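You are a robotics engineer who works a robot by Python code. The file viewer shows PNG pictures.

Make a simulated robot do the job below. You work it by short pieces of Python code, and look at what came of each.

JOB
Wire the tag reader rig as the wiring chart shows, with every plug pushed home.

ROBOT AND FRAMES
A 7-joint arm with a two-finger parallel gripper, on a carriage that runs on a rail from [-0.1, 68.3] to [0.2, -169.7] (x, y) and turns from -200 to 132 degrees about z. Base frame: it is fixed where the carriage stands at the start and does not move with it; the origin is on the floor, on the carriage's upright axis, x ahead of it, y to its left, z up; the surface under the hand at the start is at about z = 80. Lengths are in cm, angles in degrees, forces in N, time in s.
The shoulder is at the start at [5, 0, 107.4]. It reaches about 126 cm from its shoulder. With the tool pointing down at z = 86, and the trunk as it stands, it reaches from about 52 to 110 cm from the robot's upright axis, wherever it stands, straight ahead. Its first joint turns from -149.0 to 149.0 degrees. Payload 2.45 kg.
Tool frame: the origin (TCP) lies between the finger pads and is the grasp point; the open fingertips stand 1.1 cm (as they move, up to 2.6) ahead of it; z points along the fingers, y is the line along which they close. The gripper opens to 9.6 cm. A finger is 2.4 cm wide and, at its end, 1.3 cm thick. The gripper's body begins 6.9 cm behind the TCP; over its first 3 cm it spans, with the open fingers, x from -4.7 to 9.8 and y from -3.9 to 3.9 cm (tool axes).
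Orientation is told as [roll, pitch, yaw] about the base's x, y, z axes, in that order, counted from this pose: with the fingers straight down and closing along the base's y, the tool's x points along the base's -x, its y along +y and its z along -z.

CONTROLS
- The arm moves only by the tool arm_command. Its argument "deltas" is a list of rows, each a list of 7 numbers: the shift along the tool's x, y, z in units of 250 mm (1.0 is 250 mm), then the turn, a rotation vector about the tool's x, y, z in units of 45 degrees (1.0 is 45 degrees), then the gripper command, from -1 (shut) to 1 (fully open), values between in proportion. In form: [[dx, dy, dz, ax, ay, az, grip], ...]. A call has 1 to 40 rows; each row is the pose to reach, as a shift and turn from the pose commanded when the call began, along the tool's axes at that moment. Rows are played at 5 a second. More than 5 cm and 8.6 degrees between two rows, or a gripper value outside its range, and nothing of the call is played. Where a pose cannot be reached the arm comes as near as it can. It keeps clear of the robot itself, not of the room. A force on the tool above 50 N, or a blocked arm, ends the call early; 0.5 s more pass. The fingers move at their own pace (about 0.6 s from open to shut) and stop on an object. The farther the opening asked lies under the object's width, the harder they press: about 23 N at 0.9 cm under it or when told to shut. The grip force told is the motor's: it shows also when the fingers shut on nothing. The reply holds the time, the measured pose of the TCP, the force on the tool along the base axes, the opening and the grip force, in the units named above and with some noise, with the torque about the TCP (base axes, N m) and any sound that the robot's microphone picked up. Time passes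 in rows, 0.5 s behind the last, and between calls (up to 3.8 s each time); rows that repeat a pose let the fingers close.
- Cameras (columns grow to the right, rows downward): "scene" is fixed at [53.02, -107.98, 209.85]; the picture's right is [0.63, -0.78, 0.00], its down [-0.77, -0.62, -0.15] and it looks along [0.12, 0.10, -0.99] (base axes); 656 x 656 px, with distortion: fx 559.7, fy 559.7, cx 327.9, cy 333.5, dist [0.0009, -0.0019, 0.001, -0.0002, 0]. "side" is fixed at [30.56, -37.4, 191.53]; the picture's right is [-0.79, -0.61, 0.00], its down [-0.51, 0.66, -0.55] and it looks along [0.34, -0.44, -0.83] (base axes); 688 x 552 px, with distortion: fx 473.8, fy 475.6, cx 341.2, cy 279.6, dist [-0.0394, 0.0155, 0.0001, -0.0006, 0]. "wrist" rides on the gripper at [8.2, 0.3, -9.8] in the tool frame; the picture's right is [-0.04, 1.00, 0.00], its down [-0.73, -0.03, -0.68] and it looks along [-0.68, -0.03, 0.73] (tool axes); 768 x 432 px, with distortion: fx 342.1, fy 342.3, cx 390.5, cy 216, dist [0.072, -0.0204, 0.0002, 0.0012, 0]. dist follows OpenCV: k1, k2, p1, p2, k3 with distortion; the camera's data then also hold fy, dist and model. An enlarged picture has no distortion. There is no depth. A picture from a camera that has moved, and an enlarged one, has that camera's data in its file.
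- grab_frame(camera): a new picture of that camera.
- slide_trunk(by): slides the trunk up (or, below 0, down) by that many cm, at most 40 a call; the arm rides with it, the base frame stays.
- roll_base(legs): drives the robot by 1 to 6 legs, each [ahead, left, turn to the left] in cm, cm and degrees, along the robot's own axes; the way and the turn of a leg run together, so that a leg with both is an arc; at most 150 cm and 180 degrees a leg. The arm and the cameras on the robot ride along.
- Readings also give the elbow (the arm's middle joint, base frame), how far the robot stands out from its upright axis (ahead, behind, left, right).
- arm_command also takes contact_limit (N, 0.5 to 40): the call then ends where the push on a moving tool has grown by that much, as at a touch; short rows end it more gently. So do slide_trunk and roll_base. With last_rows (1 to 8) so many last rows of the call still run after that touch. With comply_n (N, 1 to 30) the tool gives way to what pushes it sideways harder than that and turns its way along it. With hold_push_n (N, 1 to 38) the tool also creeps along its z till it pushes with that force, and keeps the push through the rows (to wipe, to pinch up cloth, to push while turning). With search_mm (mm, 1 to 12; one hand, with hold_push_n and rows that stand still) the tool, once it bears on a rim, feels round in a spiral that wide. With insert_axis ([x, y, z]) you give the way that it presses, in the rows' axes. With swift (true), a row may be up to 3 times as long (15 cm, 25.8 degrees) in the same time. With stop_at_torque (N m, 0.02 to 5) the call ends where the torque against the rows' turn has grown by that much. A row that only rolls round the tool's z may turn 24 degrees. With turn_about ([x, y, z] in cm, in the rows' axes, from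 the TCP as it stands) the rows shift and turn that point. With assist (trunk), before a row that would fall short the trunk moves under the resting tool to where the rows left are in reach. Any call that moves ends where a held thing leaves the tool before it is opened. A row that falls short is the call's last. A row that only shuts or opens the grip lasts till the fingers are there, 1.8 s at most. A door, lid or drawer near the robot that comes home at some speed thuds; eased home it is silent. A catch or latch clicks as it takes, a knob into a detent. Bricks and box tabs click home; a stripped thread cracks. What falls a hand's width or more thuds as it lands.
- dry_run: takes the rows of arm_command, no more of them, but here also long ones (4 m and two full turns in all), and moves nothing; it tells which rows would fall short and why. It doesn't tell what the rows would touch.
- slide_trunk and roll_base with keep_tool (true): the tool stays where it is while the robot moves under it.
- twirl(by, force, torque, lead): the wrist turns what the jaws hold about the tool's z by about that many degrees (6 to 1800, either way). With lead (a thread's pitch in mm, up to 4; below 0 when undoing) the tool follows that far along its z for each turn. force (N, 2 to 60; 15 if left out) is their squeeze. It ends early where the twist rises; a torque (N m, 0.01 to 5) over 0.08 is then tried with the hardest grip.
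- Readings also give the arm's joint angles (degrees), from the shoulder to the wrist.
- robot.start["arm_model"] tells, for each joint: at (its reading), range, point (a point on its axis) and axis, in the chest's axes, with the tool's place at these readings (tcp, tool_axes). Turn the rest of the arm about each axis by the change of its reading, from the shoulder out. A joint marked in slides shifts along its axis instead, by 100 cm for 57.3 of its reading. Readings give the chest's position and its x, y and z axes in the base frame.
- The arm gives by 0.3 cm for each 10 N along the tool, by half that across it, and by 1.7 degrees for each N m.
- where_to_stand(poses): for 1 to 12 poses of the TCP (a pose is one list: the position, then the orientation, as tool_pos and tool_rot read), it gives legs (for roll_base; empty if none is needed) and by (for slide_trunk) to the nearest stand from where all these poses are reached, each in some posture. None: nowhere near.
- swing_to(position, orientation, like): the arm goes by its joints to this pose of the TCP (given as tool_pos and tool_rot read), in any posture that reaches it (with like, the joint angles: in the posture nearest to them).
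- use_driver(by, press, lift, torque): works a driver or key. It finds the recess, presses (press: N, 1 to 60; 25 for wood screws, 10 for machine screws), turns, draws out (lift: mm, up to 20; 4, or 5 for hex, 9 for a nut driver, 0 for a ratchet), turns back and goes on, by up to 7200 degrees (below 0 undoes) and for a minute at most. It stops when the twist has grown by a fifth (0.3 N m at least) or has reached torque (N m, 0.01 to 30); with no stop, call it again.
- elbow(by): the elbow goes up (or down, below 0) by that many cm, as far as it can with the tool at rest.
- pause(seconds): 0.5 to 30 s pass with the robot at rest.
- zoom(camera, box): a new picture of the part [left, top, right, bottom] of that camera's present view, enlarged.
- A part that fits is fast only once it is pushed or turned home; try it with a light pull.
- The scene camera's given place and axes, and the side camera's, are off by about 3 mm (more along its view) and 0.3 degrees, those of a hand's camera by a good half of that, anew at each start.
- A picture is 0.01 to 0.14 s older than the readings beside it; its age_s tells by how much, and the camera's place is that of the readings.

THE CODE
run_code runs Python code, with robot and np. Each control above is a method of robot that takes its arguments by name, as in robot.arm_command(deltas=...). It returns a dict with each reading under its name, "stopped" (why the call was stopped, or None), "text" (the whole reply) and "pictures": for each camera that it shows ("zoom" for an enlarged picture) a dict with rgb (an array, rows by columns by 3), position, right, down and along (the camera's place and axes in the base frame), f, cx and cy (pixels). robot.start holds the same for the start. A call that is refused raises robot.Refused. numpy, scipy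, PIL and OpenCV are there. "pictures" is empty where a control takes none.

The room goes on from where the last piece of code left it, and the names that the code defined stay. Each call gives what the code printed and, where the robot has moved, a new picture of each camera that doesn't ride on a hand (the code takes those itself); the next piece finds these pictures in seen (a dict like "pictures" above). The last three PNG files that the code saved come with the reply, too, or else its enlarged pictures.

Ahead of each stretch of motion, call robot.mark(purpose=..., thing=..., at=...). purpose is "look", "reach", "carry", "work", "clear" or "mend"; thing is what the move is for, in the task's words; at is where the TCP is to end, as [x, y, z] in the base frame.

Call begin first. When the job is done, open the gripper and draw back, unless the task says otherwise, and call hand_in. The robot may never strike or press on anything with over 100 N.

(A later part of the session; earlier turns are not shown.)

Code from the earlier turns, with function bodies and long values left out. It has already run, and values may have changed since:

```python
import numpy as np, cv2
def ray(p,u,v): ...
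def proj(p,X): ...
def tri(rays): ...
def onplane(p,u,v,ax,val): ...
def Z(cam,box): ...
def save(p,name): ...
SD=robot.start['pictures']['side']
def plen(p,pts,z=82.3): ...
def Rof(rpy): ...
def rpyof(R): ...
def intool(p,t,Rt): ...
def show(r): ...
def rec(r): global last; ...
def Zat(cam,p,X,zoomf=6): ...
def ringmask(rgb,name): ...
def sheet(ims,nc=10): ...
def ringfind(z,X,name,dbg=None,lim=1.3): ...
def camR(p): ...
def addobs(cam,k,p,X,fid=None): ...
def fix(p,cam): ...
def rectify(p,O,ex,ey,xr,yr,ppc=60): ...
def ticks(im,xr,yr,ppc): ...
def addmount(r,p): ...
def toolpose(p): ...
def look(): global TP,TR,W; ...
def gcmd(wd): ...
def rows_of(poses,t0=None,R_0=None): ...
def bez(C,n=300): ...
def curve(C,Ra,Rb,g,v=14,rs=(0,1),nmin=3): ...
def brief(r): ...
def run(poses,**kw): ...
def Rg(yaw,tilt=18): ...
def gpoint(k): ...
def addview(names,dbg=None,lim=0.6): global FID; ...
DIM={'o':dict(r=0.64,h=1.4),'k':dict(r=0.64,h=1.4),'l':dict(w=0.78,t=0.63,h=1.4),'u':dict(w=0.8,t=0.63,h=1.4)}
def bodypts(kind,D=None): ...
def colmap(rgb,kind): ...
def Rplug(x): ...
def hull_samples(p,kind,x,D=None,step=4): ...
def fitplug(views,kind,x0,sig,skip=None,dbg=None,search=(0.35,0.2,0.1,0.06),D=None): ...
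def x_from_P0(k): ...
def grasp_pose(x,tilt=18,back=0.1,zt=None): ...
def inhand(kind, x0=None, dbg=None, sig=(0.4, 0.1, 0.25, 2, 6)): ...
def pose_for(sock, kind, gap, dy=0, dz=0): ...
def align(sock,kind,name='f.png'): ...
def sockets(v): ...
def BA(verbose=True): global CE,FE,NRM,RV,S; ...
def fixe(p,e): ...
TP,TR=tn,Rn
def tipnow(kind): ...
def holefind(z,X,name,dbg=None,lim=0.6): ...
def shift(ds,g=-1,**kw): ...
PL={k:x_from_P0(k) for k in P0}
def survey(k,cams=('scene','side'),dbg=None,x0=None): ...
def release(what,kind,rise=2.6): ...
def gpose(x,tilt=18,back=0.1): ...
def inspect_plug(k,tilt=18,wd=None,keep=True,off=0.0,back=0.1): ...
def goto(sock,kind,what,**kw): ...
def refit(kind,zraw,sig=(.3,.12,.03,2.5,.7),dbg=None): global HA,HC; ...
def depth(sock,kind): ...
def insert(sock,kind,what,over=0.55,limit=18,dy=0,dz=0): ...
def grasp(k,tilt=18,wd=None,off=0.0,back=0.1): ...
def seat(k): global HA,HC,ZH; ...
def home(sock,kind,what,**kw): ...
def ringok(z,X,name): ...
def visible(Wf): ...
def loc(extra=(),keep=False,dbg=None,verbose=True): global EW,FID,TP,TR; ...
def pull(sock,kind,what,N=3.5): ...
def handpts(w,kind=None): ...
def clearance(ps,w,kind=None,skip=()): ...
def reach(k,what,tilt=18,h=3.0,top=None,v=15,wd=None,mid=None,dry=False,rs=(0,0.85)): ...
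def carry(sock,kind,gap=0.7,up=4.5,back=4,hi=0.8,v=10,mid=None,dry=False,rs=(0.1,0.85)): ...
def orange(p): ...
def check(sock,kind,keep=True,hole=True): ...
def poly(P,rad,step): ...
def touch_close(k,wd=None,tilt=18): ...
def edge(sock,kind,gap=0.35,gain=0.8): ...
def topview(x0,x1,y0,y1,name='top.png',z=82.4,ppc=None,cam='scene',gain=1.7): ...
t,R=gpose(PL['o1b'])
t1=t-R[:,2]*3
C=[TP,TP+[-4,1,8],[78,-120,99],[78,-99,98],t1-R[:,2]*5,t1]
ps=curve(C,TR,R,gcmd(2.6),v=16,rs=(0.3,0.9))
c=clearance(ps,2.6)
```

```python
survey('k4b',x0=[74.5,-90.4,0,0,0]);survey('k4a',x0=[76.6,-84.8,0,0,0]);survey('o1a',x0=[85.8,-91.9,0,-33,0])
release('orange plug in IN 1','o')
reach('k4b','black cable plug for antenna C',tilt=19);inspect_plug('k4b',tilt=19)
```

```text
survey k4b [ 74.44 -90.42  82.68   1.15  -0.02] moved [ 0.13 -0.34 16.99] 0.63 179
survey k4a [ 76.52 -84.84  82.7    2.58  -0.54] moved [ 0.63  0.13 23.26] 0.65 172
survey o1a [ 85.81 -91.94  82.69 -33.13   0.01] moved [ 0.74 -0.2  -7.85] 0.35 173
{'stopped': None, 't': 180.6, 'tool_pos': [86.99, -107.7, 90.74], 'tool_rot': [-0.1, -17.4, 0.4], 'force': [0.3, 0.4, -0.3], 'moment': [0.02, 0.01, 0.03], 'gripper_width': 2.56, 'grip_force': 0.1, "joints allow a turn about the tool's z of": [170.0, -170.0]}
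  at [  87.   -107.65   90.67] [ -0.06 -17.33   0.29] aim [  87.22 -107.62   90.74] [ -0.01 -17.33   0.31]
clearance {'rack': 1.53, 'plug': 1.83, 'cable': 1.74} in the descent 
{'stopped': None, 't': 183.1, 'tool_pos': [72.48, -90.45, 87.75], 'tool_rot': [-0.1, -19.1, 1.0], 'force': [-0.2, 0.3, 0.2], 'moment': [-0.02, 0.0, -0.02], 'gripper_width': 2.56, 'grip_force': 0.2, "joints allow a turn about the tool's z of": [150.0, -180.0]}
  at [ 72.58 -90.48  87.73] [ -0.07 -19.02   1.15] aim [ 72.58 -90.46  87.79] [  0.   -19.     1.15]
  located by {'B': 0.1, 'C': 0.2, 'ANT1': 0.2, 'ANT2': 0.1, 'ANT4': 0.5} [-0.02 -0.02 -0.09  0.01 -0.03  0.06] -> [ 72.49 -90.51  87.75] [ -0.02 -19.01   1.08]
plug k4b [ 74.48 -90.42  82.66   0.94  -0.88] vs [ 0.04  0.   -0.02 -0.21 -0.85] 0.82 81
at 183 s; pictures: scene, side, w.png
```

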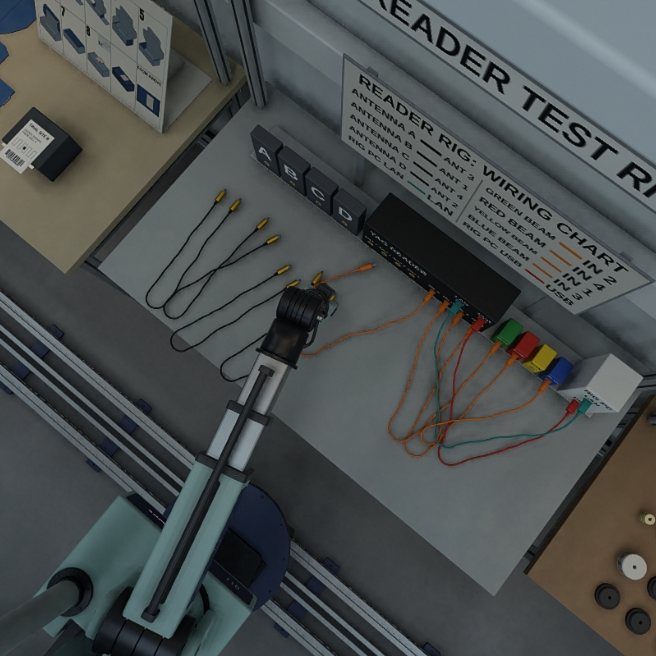

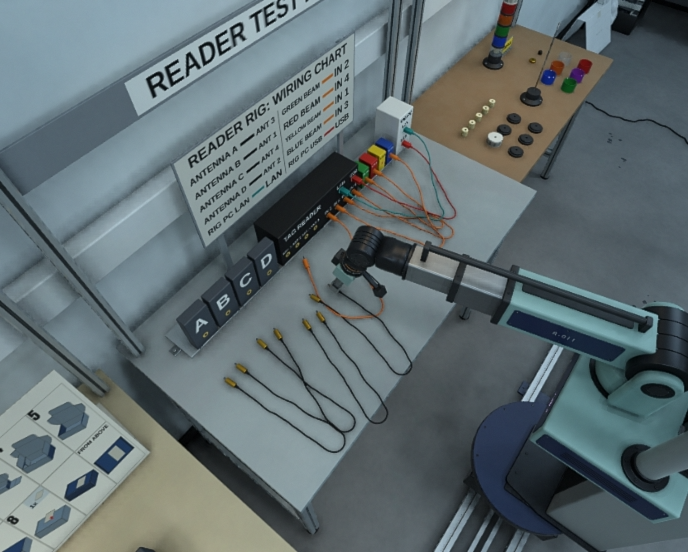

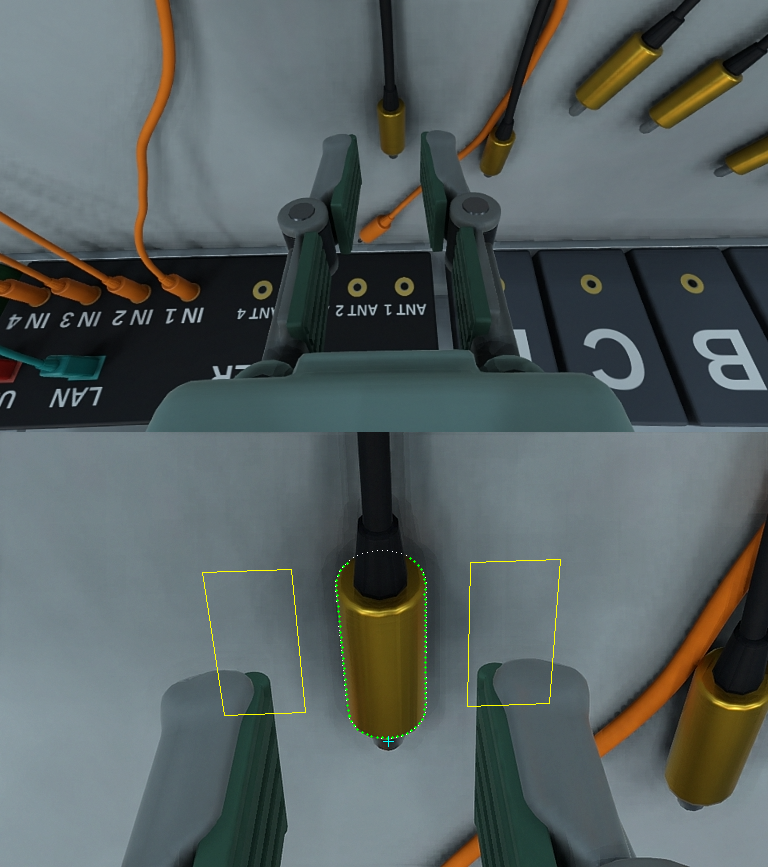

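```python
vw=fixe(Zat('wrist',fixe(W,EW),PL['k4b'][:3],3.2),EW);vs=[vw,fix(Zat('side',fix(SD,'side'),PL['k4b'][:3]),'side')];out=[]
for r_ in(0.6,0.61,0.62,0.63,0.64,0.65):
    x0=PL['k4b'].copy();x0[4]=0;x0[2]=82.66
    x,e,n=fitplug([vw],'k',x0,[1,1,0.02,5,0.3],D=dict(r=r_,h=1.4),search=(0.1,0.06));out.append((round(e,2),r_,x.round(2).tolist()))
print(*out,sep='\n');DIM['k']['r']=min(out)[1]
PL['k4b']=np.array(min(out)[2]);PL['k4b'][4]=0
if grasp('k4b',tilt=19): goto('C','k','black cable plug to antenna C',up=8,back=4,hi=1.5,v=9)
```

```text
(0.87, 0.6, [74.51, -90.4, 82.66, 0.58, 0.03])
(0.81, 0.61, [74.49, -90.41, 82.66, 0.74, 0.04])
(0.58, 0.62, [74.48, -90.42, 82.66, 1.04, 0.04])
(0.12, 0.63, [74.48, -90.42, 82.66, 1.0, 0.01])
(0.39, 0.64, [74.48, -90.42, 82.66, 0.99, -0.02])
(0.81, 0.65, [74.47, -90.42, 82.65, 0.85, -0.04])
{'stopped': None, 't': 186.8, 'tool_pos': [73.74, -90.43, 84.92], 'tool_rot': [0.0, -19.1, 1.0], 'force': [0.2, 0.6, 0.0], 'moment': [-0.03, -0.02, -0.02], 'gripper_width': 1.26, 'grip_force': 23.2, "joints allow a turn about the tool's z of": [150.0, -180.0], 'a touch in row 12; it went on from row 13': ''}
  at [ 73.71 -90.37  84.8 ] [  0.04 -19.04   1.11] aim [ 73.59 -90.44  84.6 ] [  0. -19.   1.]
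in hand [ 74.47 -90.43  82.65   1.04   0.07] fit 0.48 74 [ 0.01 -0.05  2.28] [-0.946 -0.001  0.325] width 1.26 tool z 84.81
clearance {'rack': 0.64, 'plug': 9.0, 'cable': 9.0} rows 15 top 90.0
{'stopped': None, 't': 190.3, 'tool_pos': [86.36, -74.26, 88.27], 'tool_rot': [-0.2, -19.1, 0.1], 'force': [0.1, -0.1, 0.3], 'moment': [0.0, -0.03, 0.03], 'gripper_width': 1.26, 'grip_force': 22.7, "joints allow a turn about the tool's z of": [140.0, -190.0]}
  at [ 86.37 -74.19  88.38] [ -0.22 -18.99   0.07] aim [ 86.42 -74.22  88.17] [  0.   -18.98   0.15]
  located by {'A': 0.1, 'B': 0.1, 'D': 0.3, 'ANT1': 0.4, 'C': 0.3} [ 0.01 -0.03  0.06  0.02  0.03  0.06] -> [ 86.41 -74.18  88.32] [ -0.15 -18.97   0.04]
slip [-0.01  0.   -0.    0.01 -0.04] 0.32
tip-socket [-0.7   0.02  0.16] plug yaw,pitch [-0. -0.]
at 190 s; pictures: scene, side, h.png, w.png
```

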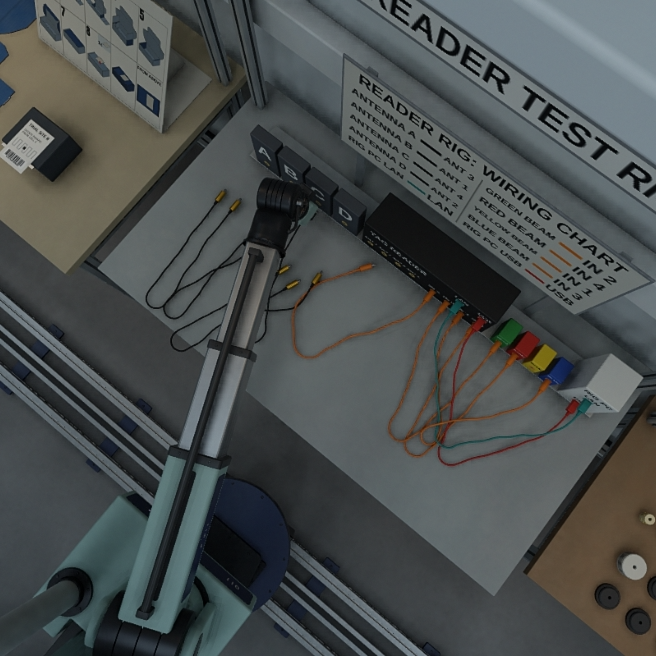

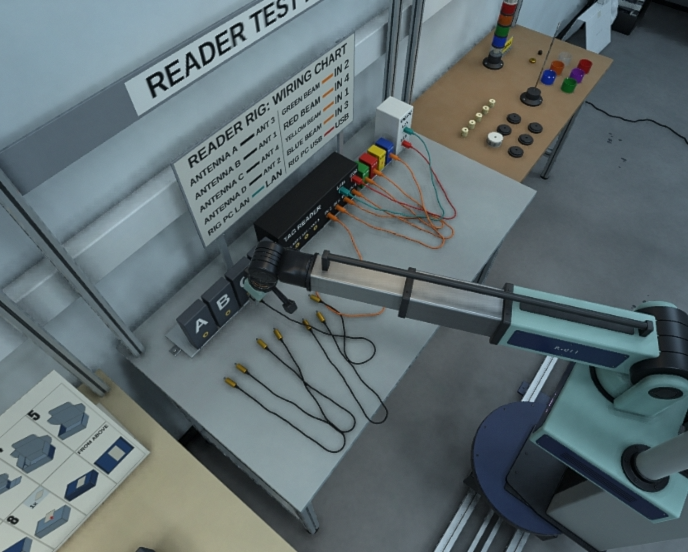

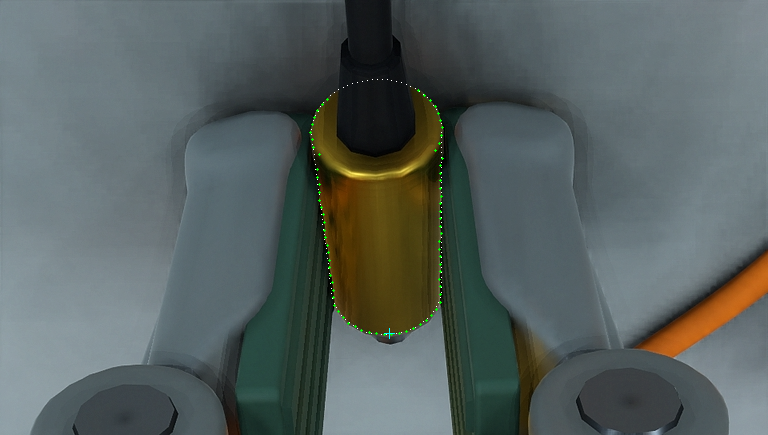

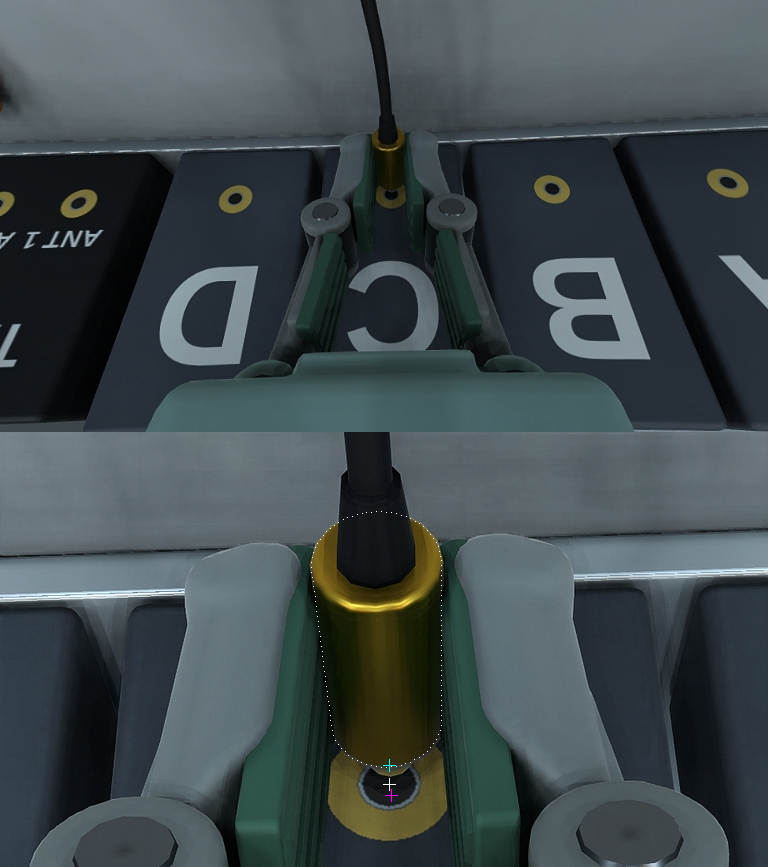

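```python
ok=home('C','k','the gold plug in antenna C',dz=0.04)
```

```text
{'stopped': None, 't': 192.8, 'tool_pos': [88.11, -74.24, 88.21], 'tool_rot': [-0.1, -18.3, 0.5], 'force': [-10.5, -1.5, -1.0], 'moment': [-0.02, 0.26, -0.03], 'gripper_width': 1.26, 'grip_force': 22.9, "joints allow a turn about the tool's z of": [140.0, -190.0], 'heard': 'snap'}
  at [ 88.03 -74.23  88.25] [  0.03 -18.28   0.34] aim [ 88.56 -74.21  88.2 ] [ -0.   -18.98   0.15]
  tip-socket [ 0.91 -0.01  0.02] home at 0.9
{'stopped': None, 't': 193.7, 'tool_pos': [88.09, -74.24, 88.17], 'tool_rot': [0.1, -19.1, 0.3], 'force': [3.0, -0.6, 0.5], 'mean force': [1.88, 0.02, -0.45], 'moment': [-0.02, -0.04, 0.01], 'gripper_width': 1.26, 'grip_force': 23.1, "joints allow a turn about the tool's z of": [140.0, -190.0]}
  at [ 88.01 -74.3   88.21] [  0.11 -19.04   0.47] aim [ 87.38 -74.24  88.22] [  0.   -18.27   0.41]
  tip-socket [ 0.9  -0.02  0.03] home at 0.9
HOLDS
at 194 s; pictures: scene, side, f.png
```

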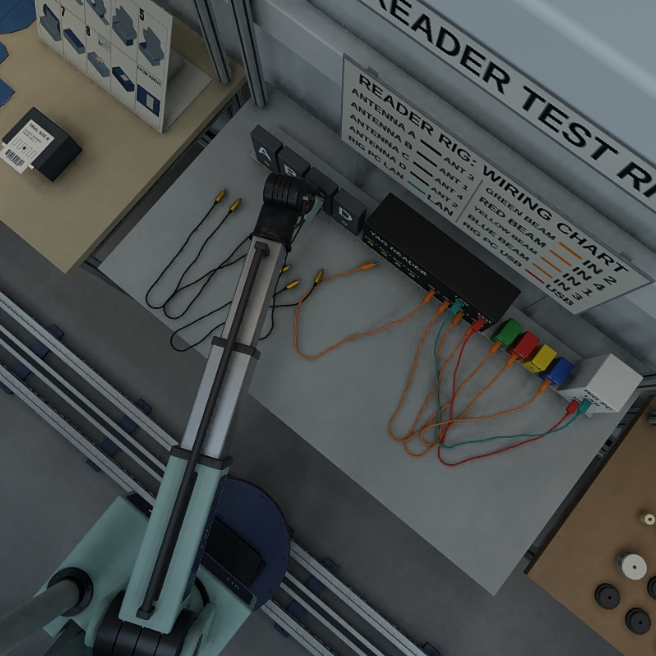

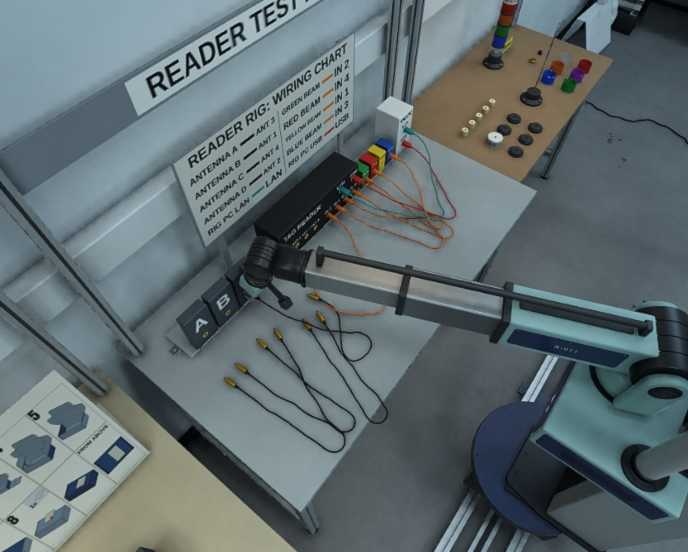

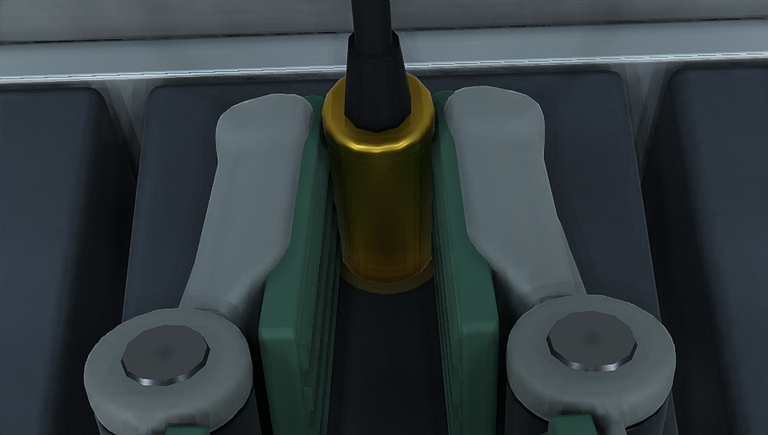

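```python
ZP=82.665
im=topview(55,92,-104,-72);save(Z('side',[280,270,400,375]),'b.png')
survey('k4a',x0=[77.1,-85,0,6,0]);survey('o1a',x0=[86.3,-92.2,0,-33,0])
```

```text
survey k4a [ 77.08 -84.92  82.69  12.19  -0.4 ] moved [ 0.56 -0.08  9.61] 0.27 167
survey o1a [ 86.4  -92.14  82.66 -34.39  -0.04] moved [ 0.6  -0.2  -1.26] 0.47 92
at 194 s; pictures: top.png, b.png
```

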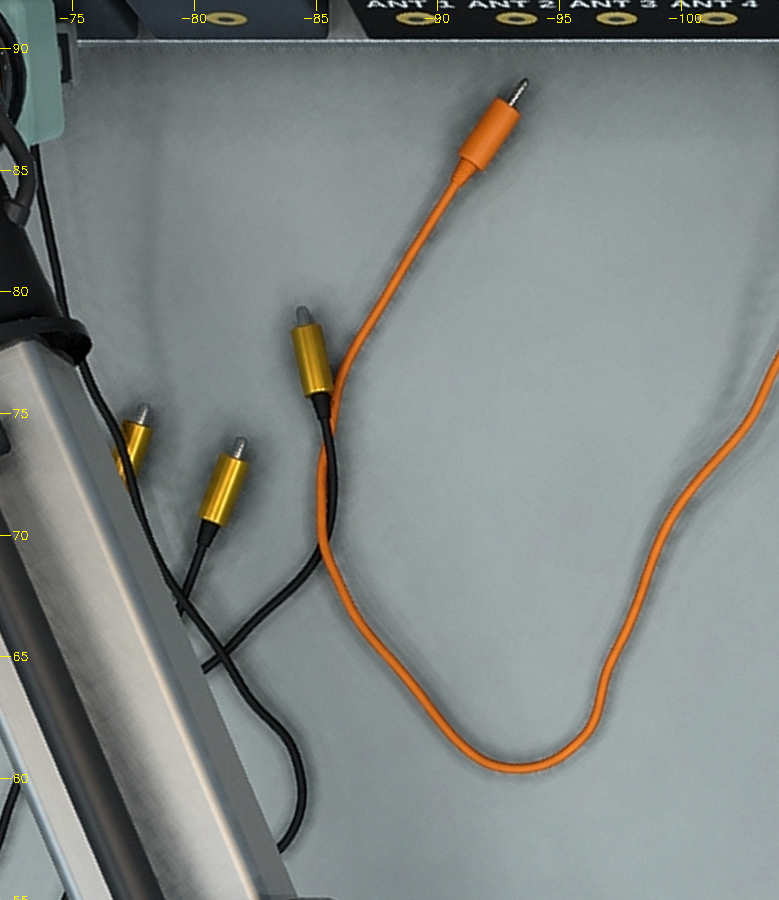

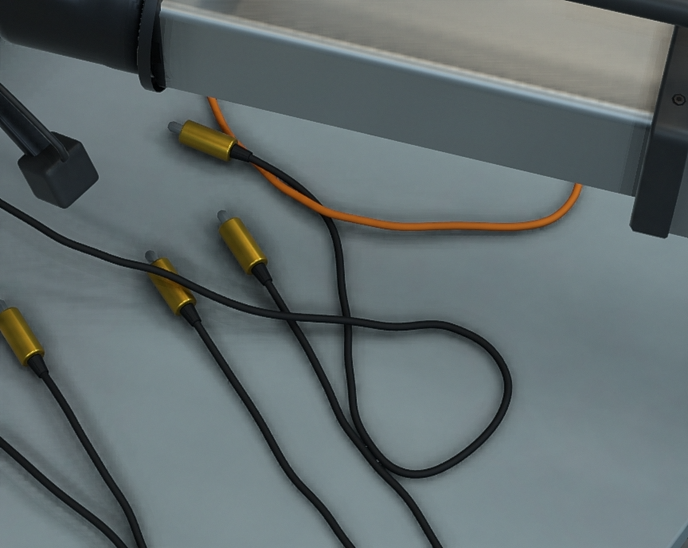

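```python
release('gold plug in antenna C','k')
reach('k4a','other plug of the antenna C cable',tilt=9,wd=2.1,v=12);inspect_plug('k4a',tilt=9,wd=2.1)
```

```text
{'stopped': None, 't': 195.8, 'tool_pos': [87.13, -74.28, 90.71], 'tool_rot': [0.1, -19.1, 0.4], 'force': [-0.1, 0.8, 0.2], 'moment': [0.0, 0.02, -0.02], 'gripper_width': 2.56, 'grip_force': 0.0, "joints allow a turn about the tool's z of": [140.0, -190.0]}
  at [ 87.17 -74.3   90.71] [  0.12 -19.12   0.46] aim [ 87.23 -74.25  90.79] [  0.15 -19.03   0.45]
clearance {'rack': 1.25, 'plug': 1.8, 'cable': 1.73} in the descent 
{'stopped': None, 't': 198.1, 'tool_pos': [75.94, -84.95, 88.07], 'tool_rot': [-0.2, -8.9, 12.1], 'force': [0.0, 0.3, 0.0], 'moment': [-0.02, -0.02, -0.01], 'gripper_width': 2.11, 'grip_force': 0.0, "joints allow a turn about the tool's z of": [160.0, -170.0]}
  at [ 76.01 -84.9   88.02] [-0.11 -8.84 12.12] aim [ 76.19 -85.12  87.83] [ 0.   -9.   12.19]
  located by {'A': 0.1, 'B': 0.1, 'D': 0.4, 'ANT2': 0.2, 'ANT3': 0.2, 'ANT4': 0.1} [-0.07 -0.03 -0.02  0.01 -0.04  0.08] -> [ 75.99 -84.98  88.01] [-0.08 -8.83 12.04]
plug k4a [ 77.09 -84.91  82.66  12.16  -0.33] vs [ 0.01  0.01 -0.03 -0.03  0.06] 0.2 81
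at 198 s; pictures: scene, side, w.png
```

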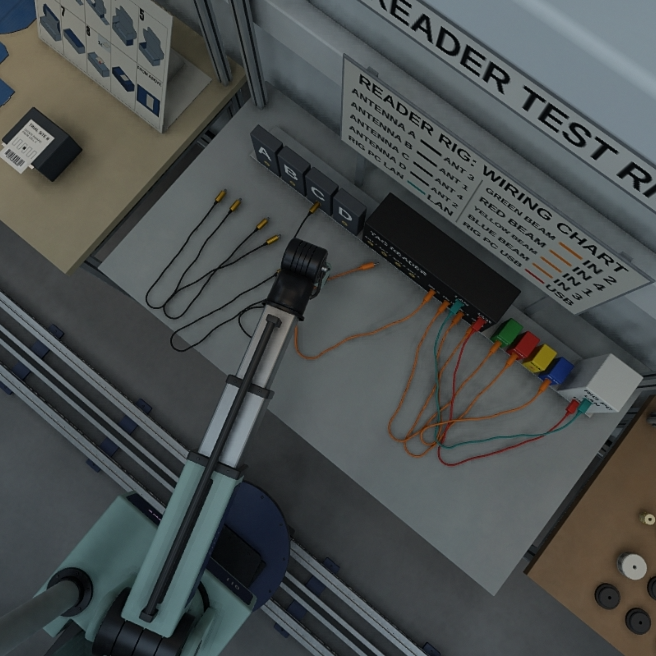

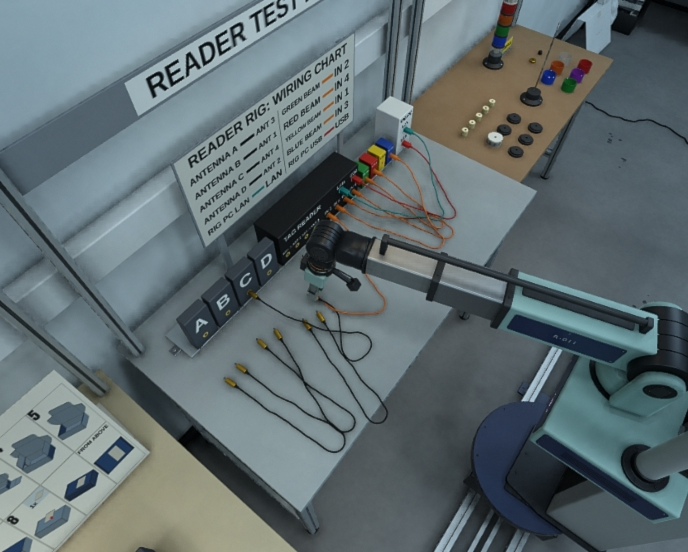

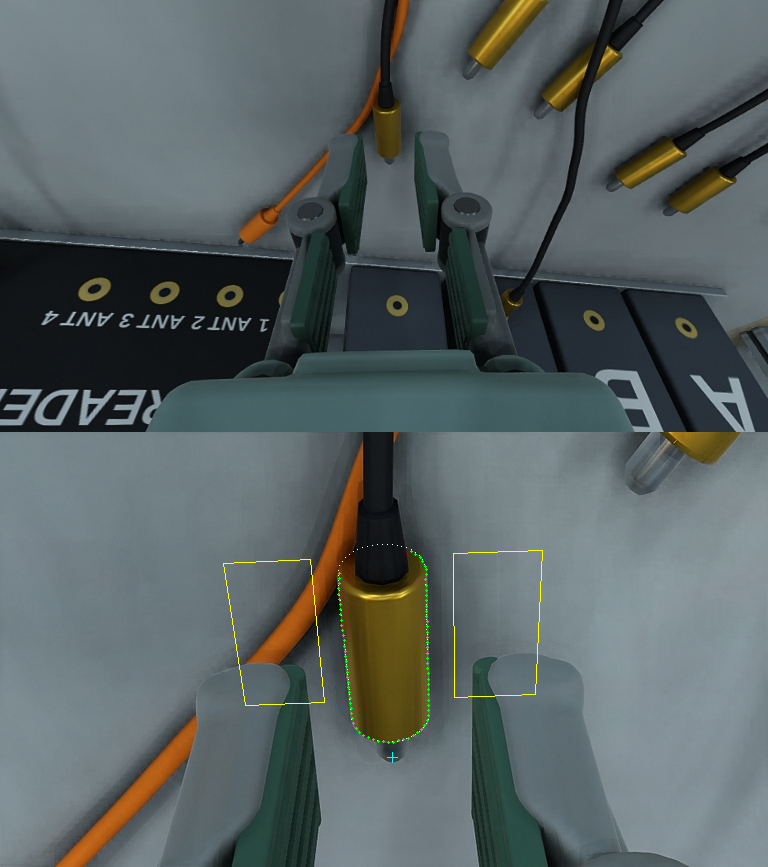

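```python
t,R=gpose(PL['k4a'],9,back=0.15);t=t+R[:,2]*((85.15-t[2])/R[2,2]);g21=gcmd(2.1);d=t-TP;lat=d-R[:,2]*(d@R[:,2])
ps=[(TP+d*s+lat*(min(1,2*s)-s),R,g21) for s in(0.15,0.31,0.47,0.63,0.78,0.89,0.96,1)]
r=run(ps,contact_limit=2.5);loc();save(Z('wrist',[310,105,470,215]),'w.png');save(Z('side',[285,265,365,329]),'b.png')
```

```text
{'stopped': None, 't': 200.0, 'tool_pos': [76.69, -84.89, 85.1], 'tool_rot': [-0.2, -8.8, 12.0], 'force': [-1.3, 0.6, -0.2], 'moment': [0.0, 0.0, -0.02], 'gripper_width': 2.11, 'grip_force': 0.2, "joints allow a turn about the tool's z of": [160.0, -170.0]}
  at [ 76.66 -84.94  85.1 ] [-0.14 -8.81 12.04] aim [ 76.56 -85.02  85.15] [ 0.   -9.   12.16]
  located by {'A': 0.1, 'B': 0.3, 'ANT2': 0.2, 'ANT3': 0.0, 'ANT4': 0.2} [-0.08  0.01  0.04 -0.01 -0.03  0.07] -> [ 76.71 -85.02  85.08] [-0.11 -8.81 11.98]
at 200 s; pictures: scene, side, w.png, b.png
```

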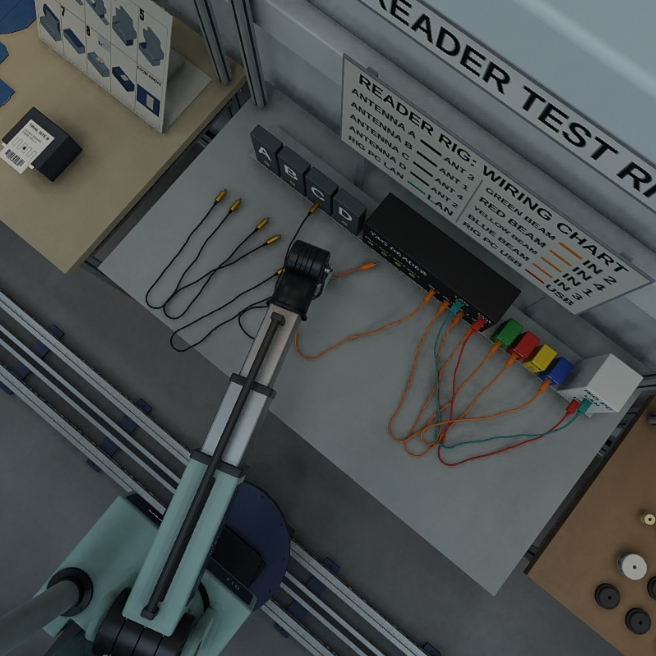

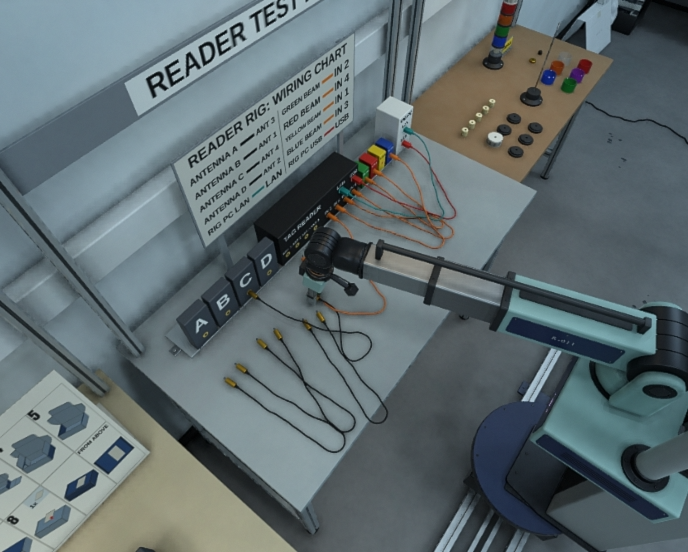

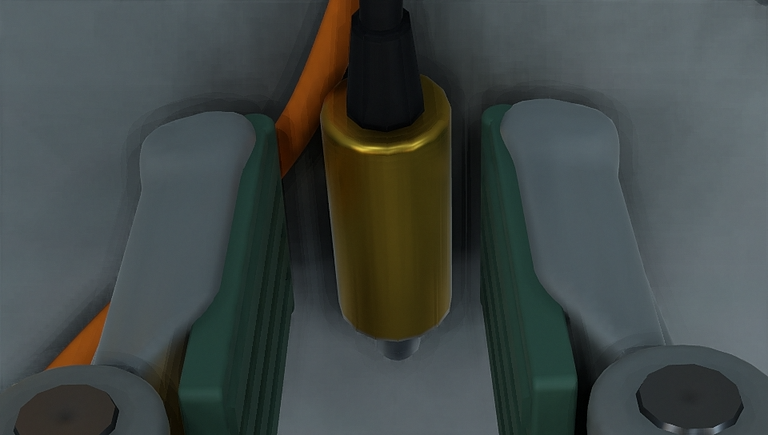

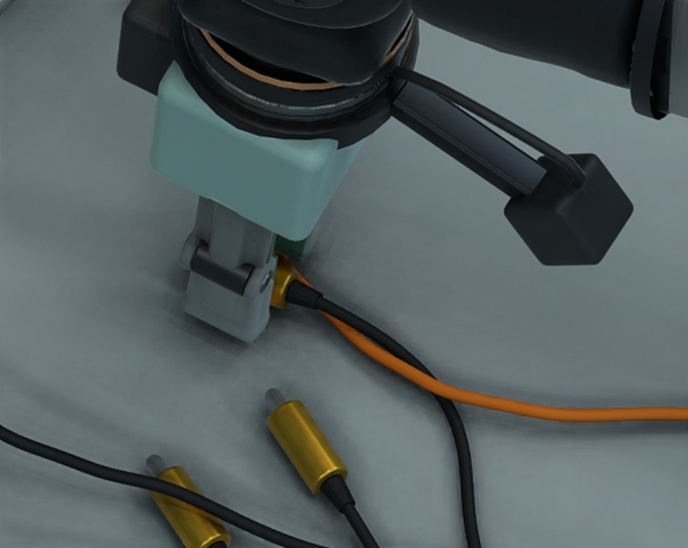

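```python
d=TR[:,1]*0.07-Rplug(PL['k4a'])[:,0]*0.1+[0,0,0.07]
r=shift([d,d,d],[g21,-1,-1]);print(seat('k4a'))
```

```text
{'stopped': None, 't': 200.9, 'tool_pos': [76.59, -84.92, 85.15], 'tool_rot': [-0.2, -8.8, 12.0], 'force': [0.5, 0.0, -0.4], 'mean force': [-0.09, -0.03, -0.51], 'moment': [-0.05, 0.0, -0.01], 'gripper_width': 1.3, 'grip_force': 22.5, "joints allow a turn about the tool's z of": [160.0, -170.0]}
  at [ 76.5  -84.96  85.13] [-0.12 -8.81 12.03] aim [ 76.6  -84.97  85.15] [-0.11 -8.81 11.98]
in hand [ 77.09 -84.87  82.65  12.14  -0.25] fit 0.6 76 [-0.17 -0.05  2.49] [-0.988  0.003  0.157] width 1.3 tool z 85.09
True
at 201 s; pictures: scene, side, h.png
```

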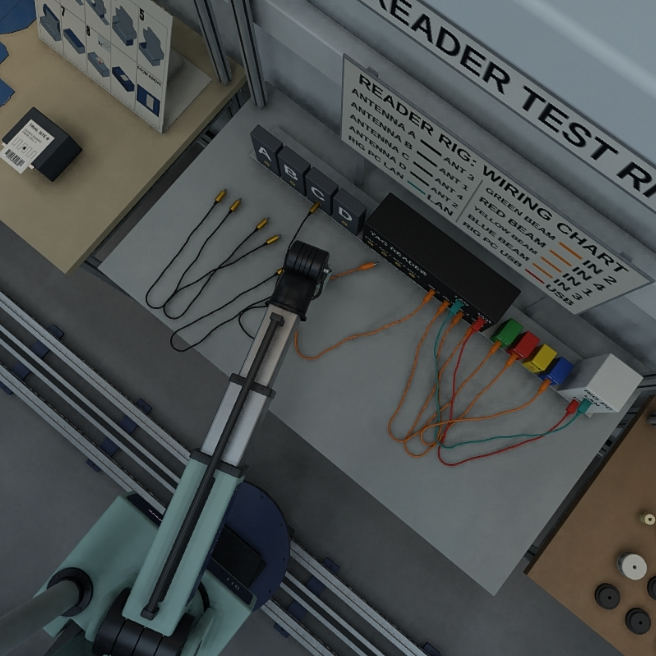

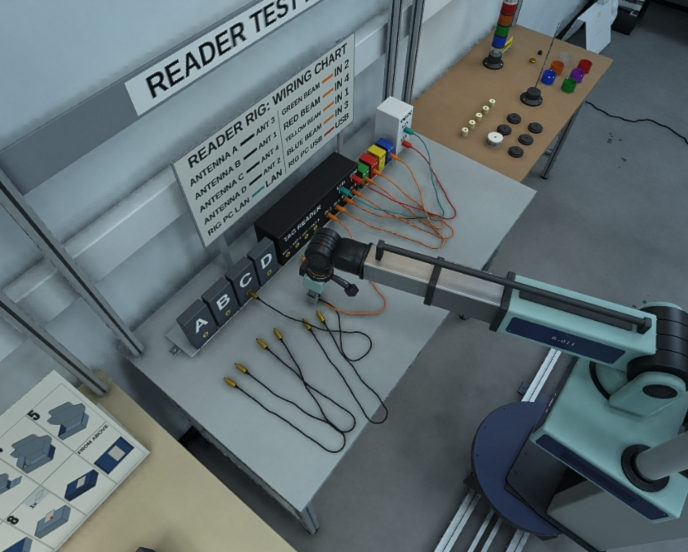

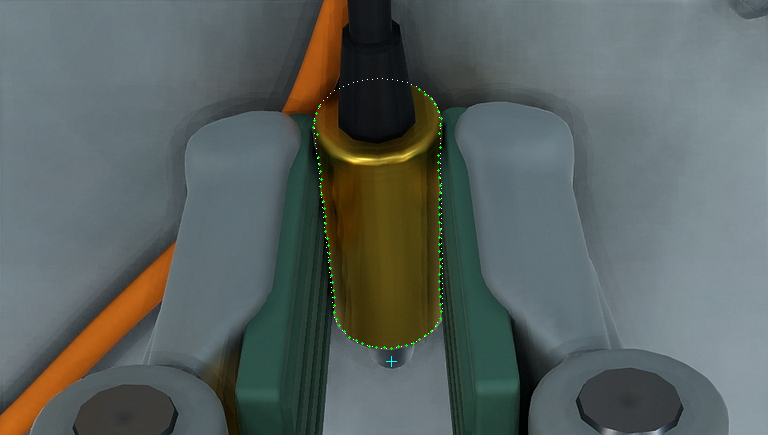

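```python
r=goto('ANT4','k','antenna C cable plug to ANT 4',up=3.5,mid=[[77.5,-95,88.3]],back=4,hi=0.2,v=7)
im=topview(55,92,-108,-70,cam='side',gain=1.1)
```

```text
clearance {'rack': 0.64, 'plug': 3.44, 'cable': 3.8} rows 18 top 88.5
{'stopped': None, 't': 205.0, 'tool_pos': [86.67, -101.63, 88.45], 'tool_rot': [0.1, -9.0, 0.2], 'force': [-0.2, 0.2, -0.3], 'moment': [-0.01, 0.0, 0.01], 'gripper_width': 1.3, 'grip_force': 22.2, "joints allow a turn about the tool's z of": [170.0, -170.0]}
  at [  86.66 -101.56   88.42] [-0.04 -8.97  0.21] aim [  86.6  -101.61   88.43] [-0.   -9.04 -0.05]
  located by {'ANT1': 0.4, 'ANT2': 0.1, 'ANT4': 0.5} [-0.06 -0.03 -0.03  0.02 -0.02  0.06] -> [  86.62 -101.62   88.42] [-0.   -8.95  0.15]
slip [ 0.01 -0.01  0.   -0.05  0.06] 0.59
tip-socket [-0.68 -0.   -0.01] plug yaw,pitch [ 0.3 -0.1]
at 205 s; pictures: scene, side, w.png, top.png
```

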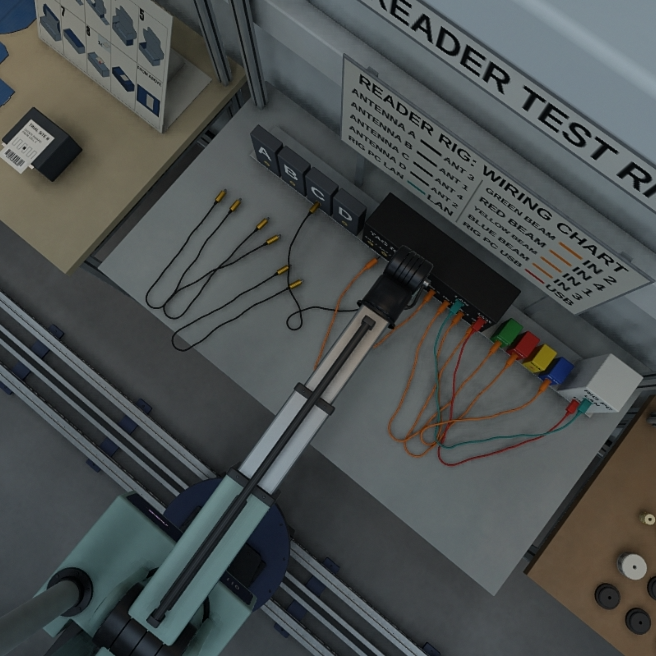

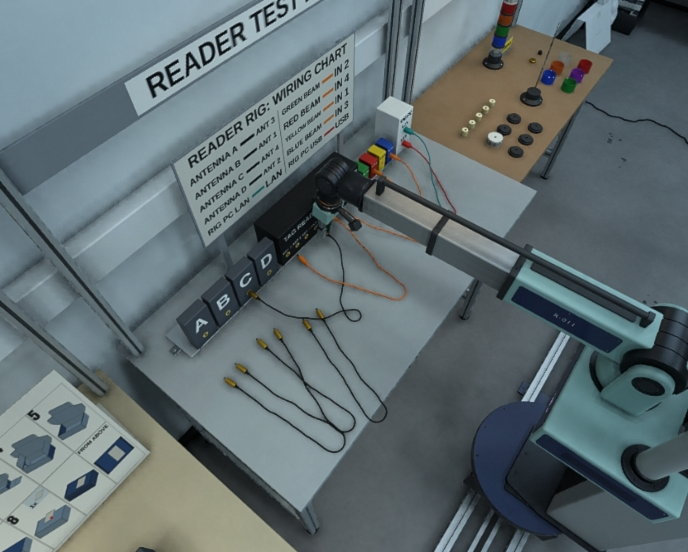

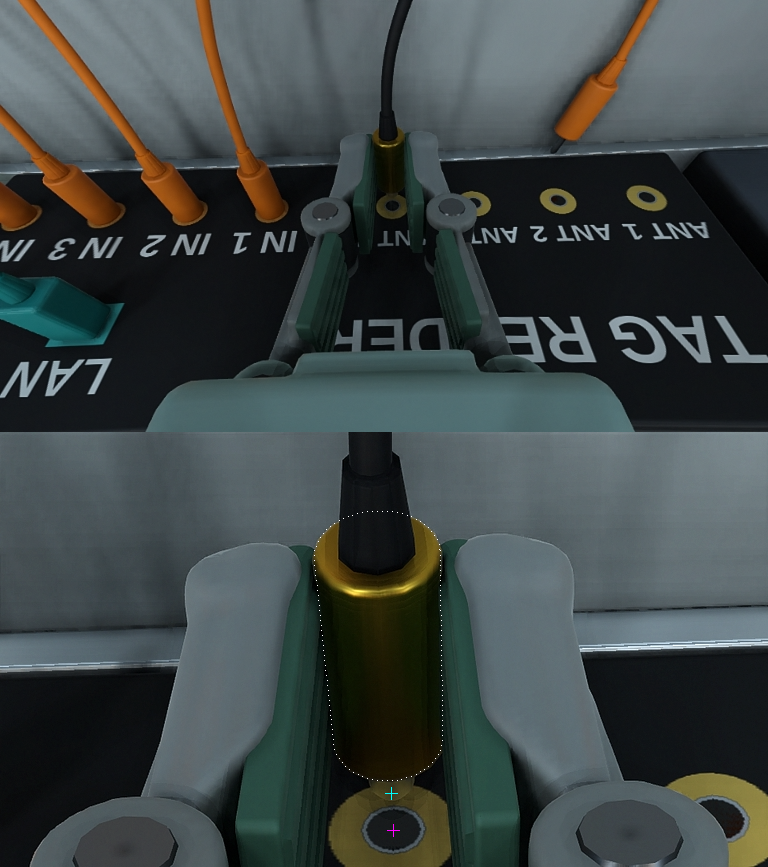

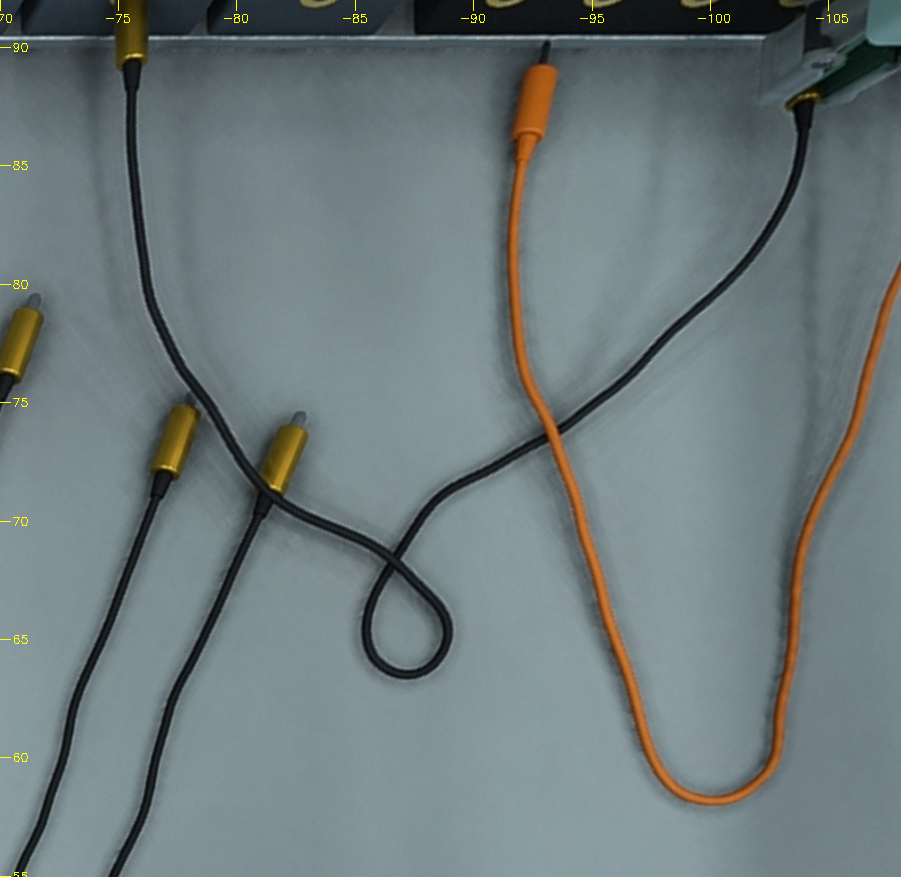

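```python
ok=home('ANT4','k','the gold plug in ANT 4')
dbg=[];survey('o1a',x0=[87.4,-92.5,0,-10,0],dbg=dbg);save(np.hstack([dbg[0][:548],dbg[1][:548]]),'a.png')
```

```text
{'stopped': None, 't': 207.5, 'tool_pos': [88.24, -101.51, 88.4], 'tool_rot': [0.3, -8.5, -0.3], 'force': [-11.3, -0.1, -1.7], 'moment': [-0.01, 0.27, -0.01], 'gripper_width': 1.3, 'grip_force': 22.6, "joints allow a turn about the tool's z of": [170.0, -170.0], 'heard': 'snap'}
  at [  88.33 -101.69   88.52] [ 0.23 -8.56 -0.35] aim [  88.75 -101.61   88.42] [-0.   -9.04 -0.05]
  tip-socket [ 0.92 -0.01  0.04] home at 0.9
{'stopped': None, 't': 208.4, 'tool_pos': [88.2, -101.51, 88.37], 'tool_rot': [0.2, -9.4, -0.4], 'force': [2.6, -0.2, 0.1], 'mean force': [1.8, 0.16, -0.77], 'moment': [-0.04, -0.03, -0.02], 'gripper_width': 1.3, 'grip_force': 22.7, "joints allow a turn about the tool's z of": [160.0, -170.0]}
  at [  88.23 -101.71   88.54] [ 0.28 -9.42 -0.32] aim [  87.53 -101.62   88.49] [ 0.27 -8.51 -0.32]
  tip-socket [ 0.91 -0.02  0.05] home at 0.9
HOLDS
survey o1a [ 87.43 -92.41  82.67 -11.75  -0.04] moved [ 1.02 -0.27 22.64] 0.37 175
at 208 s; pictures: scene, side, f.png, a.png
```

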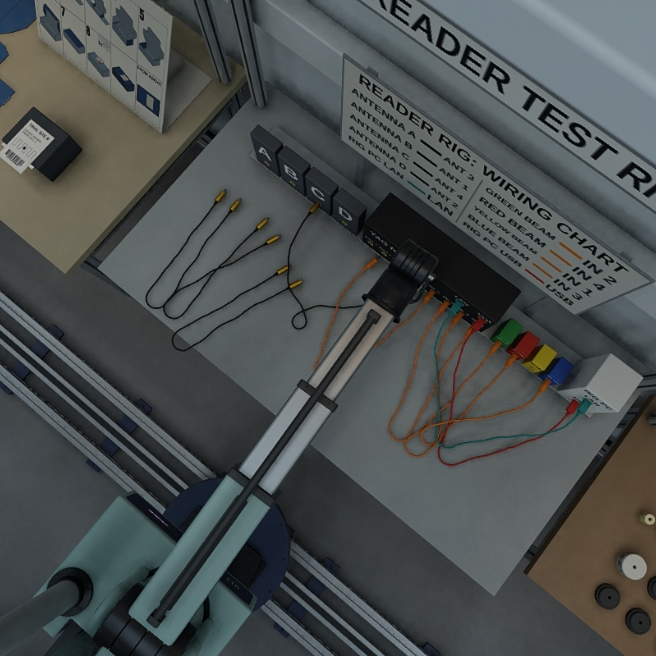

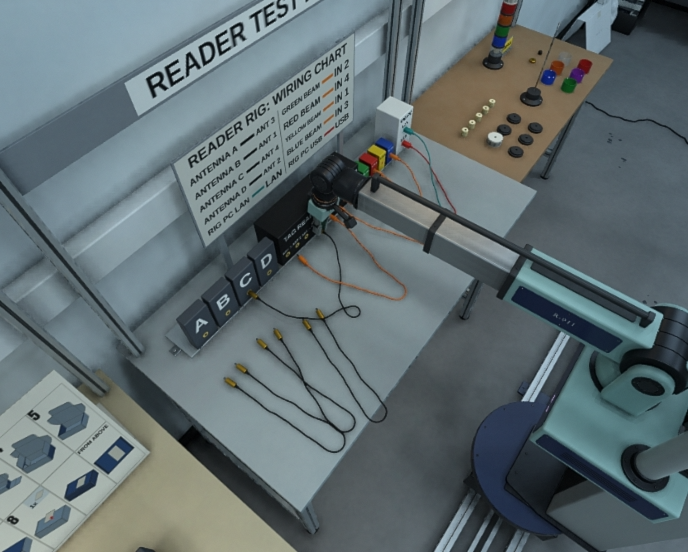

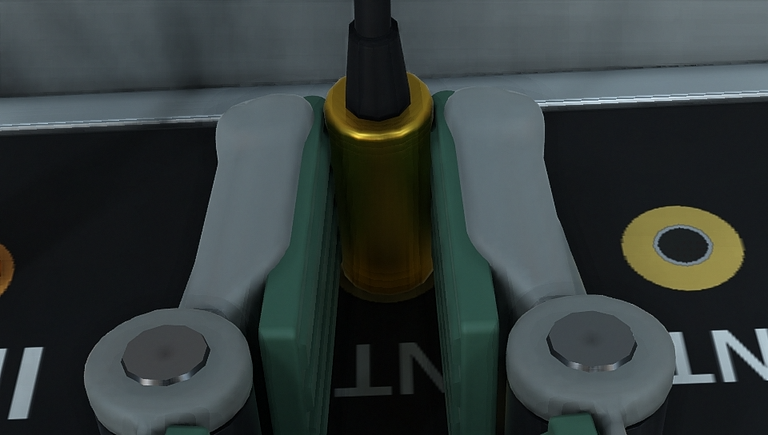

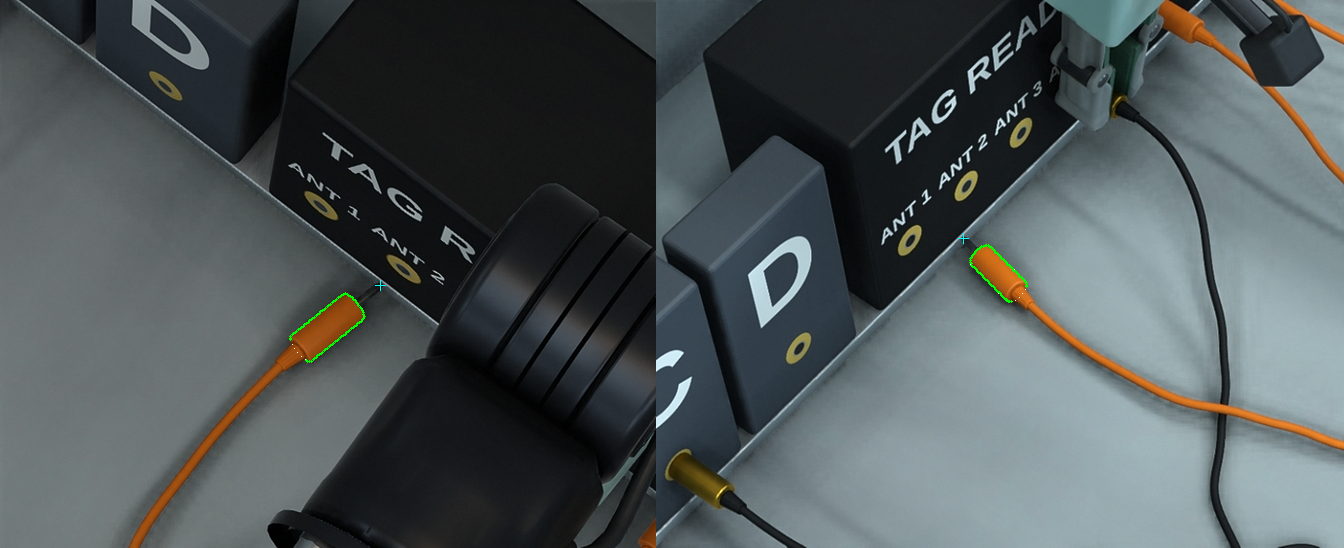

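```python
release('gold plug in ANT 4','k')
t,R=gpose(PL['o1a'],23);t1=t-R[:,2]*3
ps=curve([TP,TP+[-2.2,2,0.6],t1-R[:,2]*3.5,t1],TR,R,gcmd(2.6),v=9,rs=(0,0.7));c=clearance(ps,2.6);print(c)
sv=(TP,TR);TP,TR=t1,R;print('descent',clearance([(t,R,0)],2.6));TP,TR=sv
assert c['rack']>0.5 and c['plug']>0.5
robot.mark(purpose='reach',thing='other plug of the IN 1 cable',at=t.round(1).tolist())
r=run(ps);inspect_plug('o1a',tilt=23)
```

```text
{'stopped': None, 't': 210.4, 'tool_pos': [87.32, -101.63, 91.14], 'tool_rot': [0.2, -9.4, -0.4], 'force': [0.8, -0.7, 0.4], 'moment': [0.05, -0.01, -0.01], 'gripper_width': 2.55, 'grip_force': 0.0, "joints allow a turn about the tool's z of": [160.0, -170.0]}
  at [  87.21 -101.64   91.19] [ 0.28 -9.43 -0.41] aim [  87.42 -101.63   91.06] [ 0.3  -9.38 -0.32]
{'rack': 1.44, 'plug': 2.31, 'cable': 2.36}
descent {'rack': 1.14, 'plug': 5.67, 'cable': 5.71}
{'stopped': None, 't': 212.8, 'tool_pos': [85.26, -91.96, 87.53], 'tool_rot': [-0.2, -23.1, -11.2], 'force': [0.6, -0.4, -0.1], 'moment': [0.01, 0.01, 0.02], 'gripper_width': 2.55, 'grip_force': 0.0, "joints allow a turn about the tool's z of": [140.0, -190.0]}
  at [ 85.18 -91.94  87.51] [ -0.15 -22.98 -11.25] aim [ 85.23 -91.95  87.73] [  0.   -23.   -11.75]
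  located by {'D': 0.3, 'ANT2': 0.3} [ 0.05  0.06  0.06 -0.04  0.02  0.03] -> [ 85.27 -91.91  87.55] [ -0.12 -23.02 -11.26]
plug o1a [ 87.41 -92.41  82.66 -11.73   0.47] vs [-0.02  0.   -0.01  0.02  0.51] 0.44 77
at 213 s; pictures: scene, side, w.png
```

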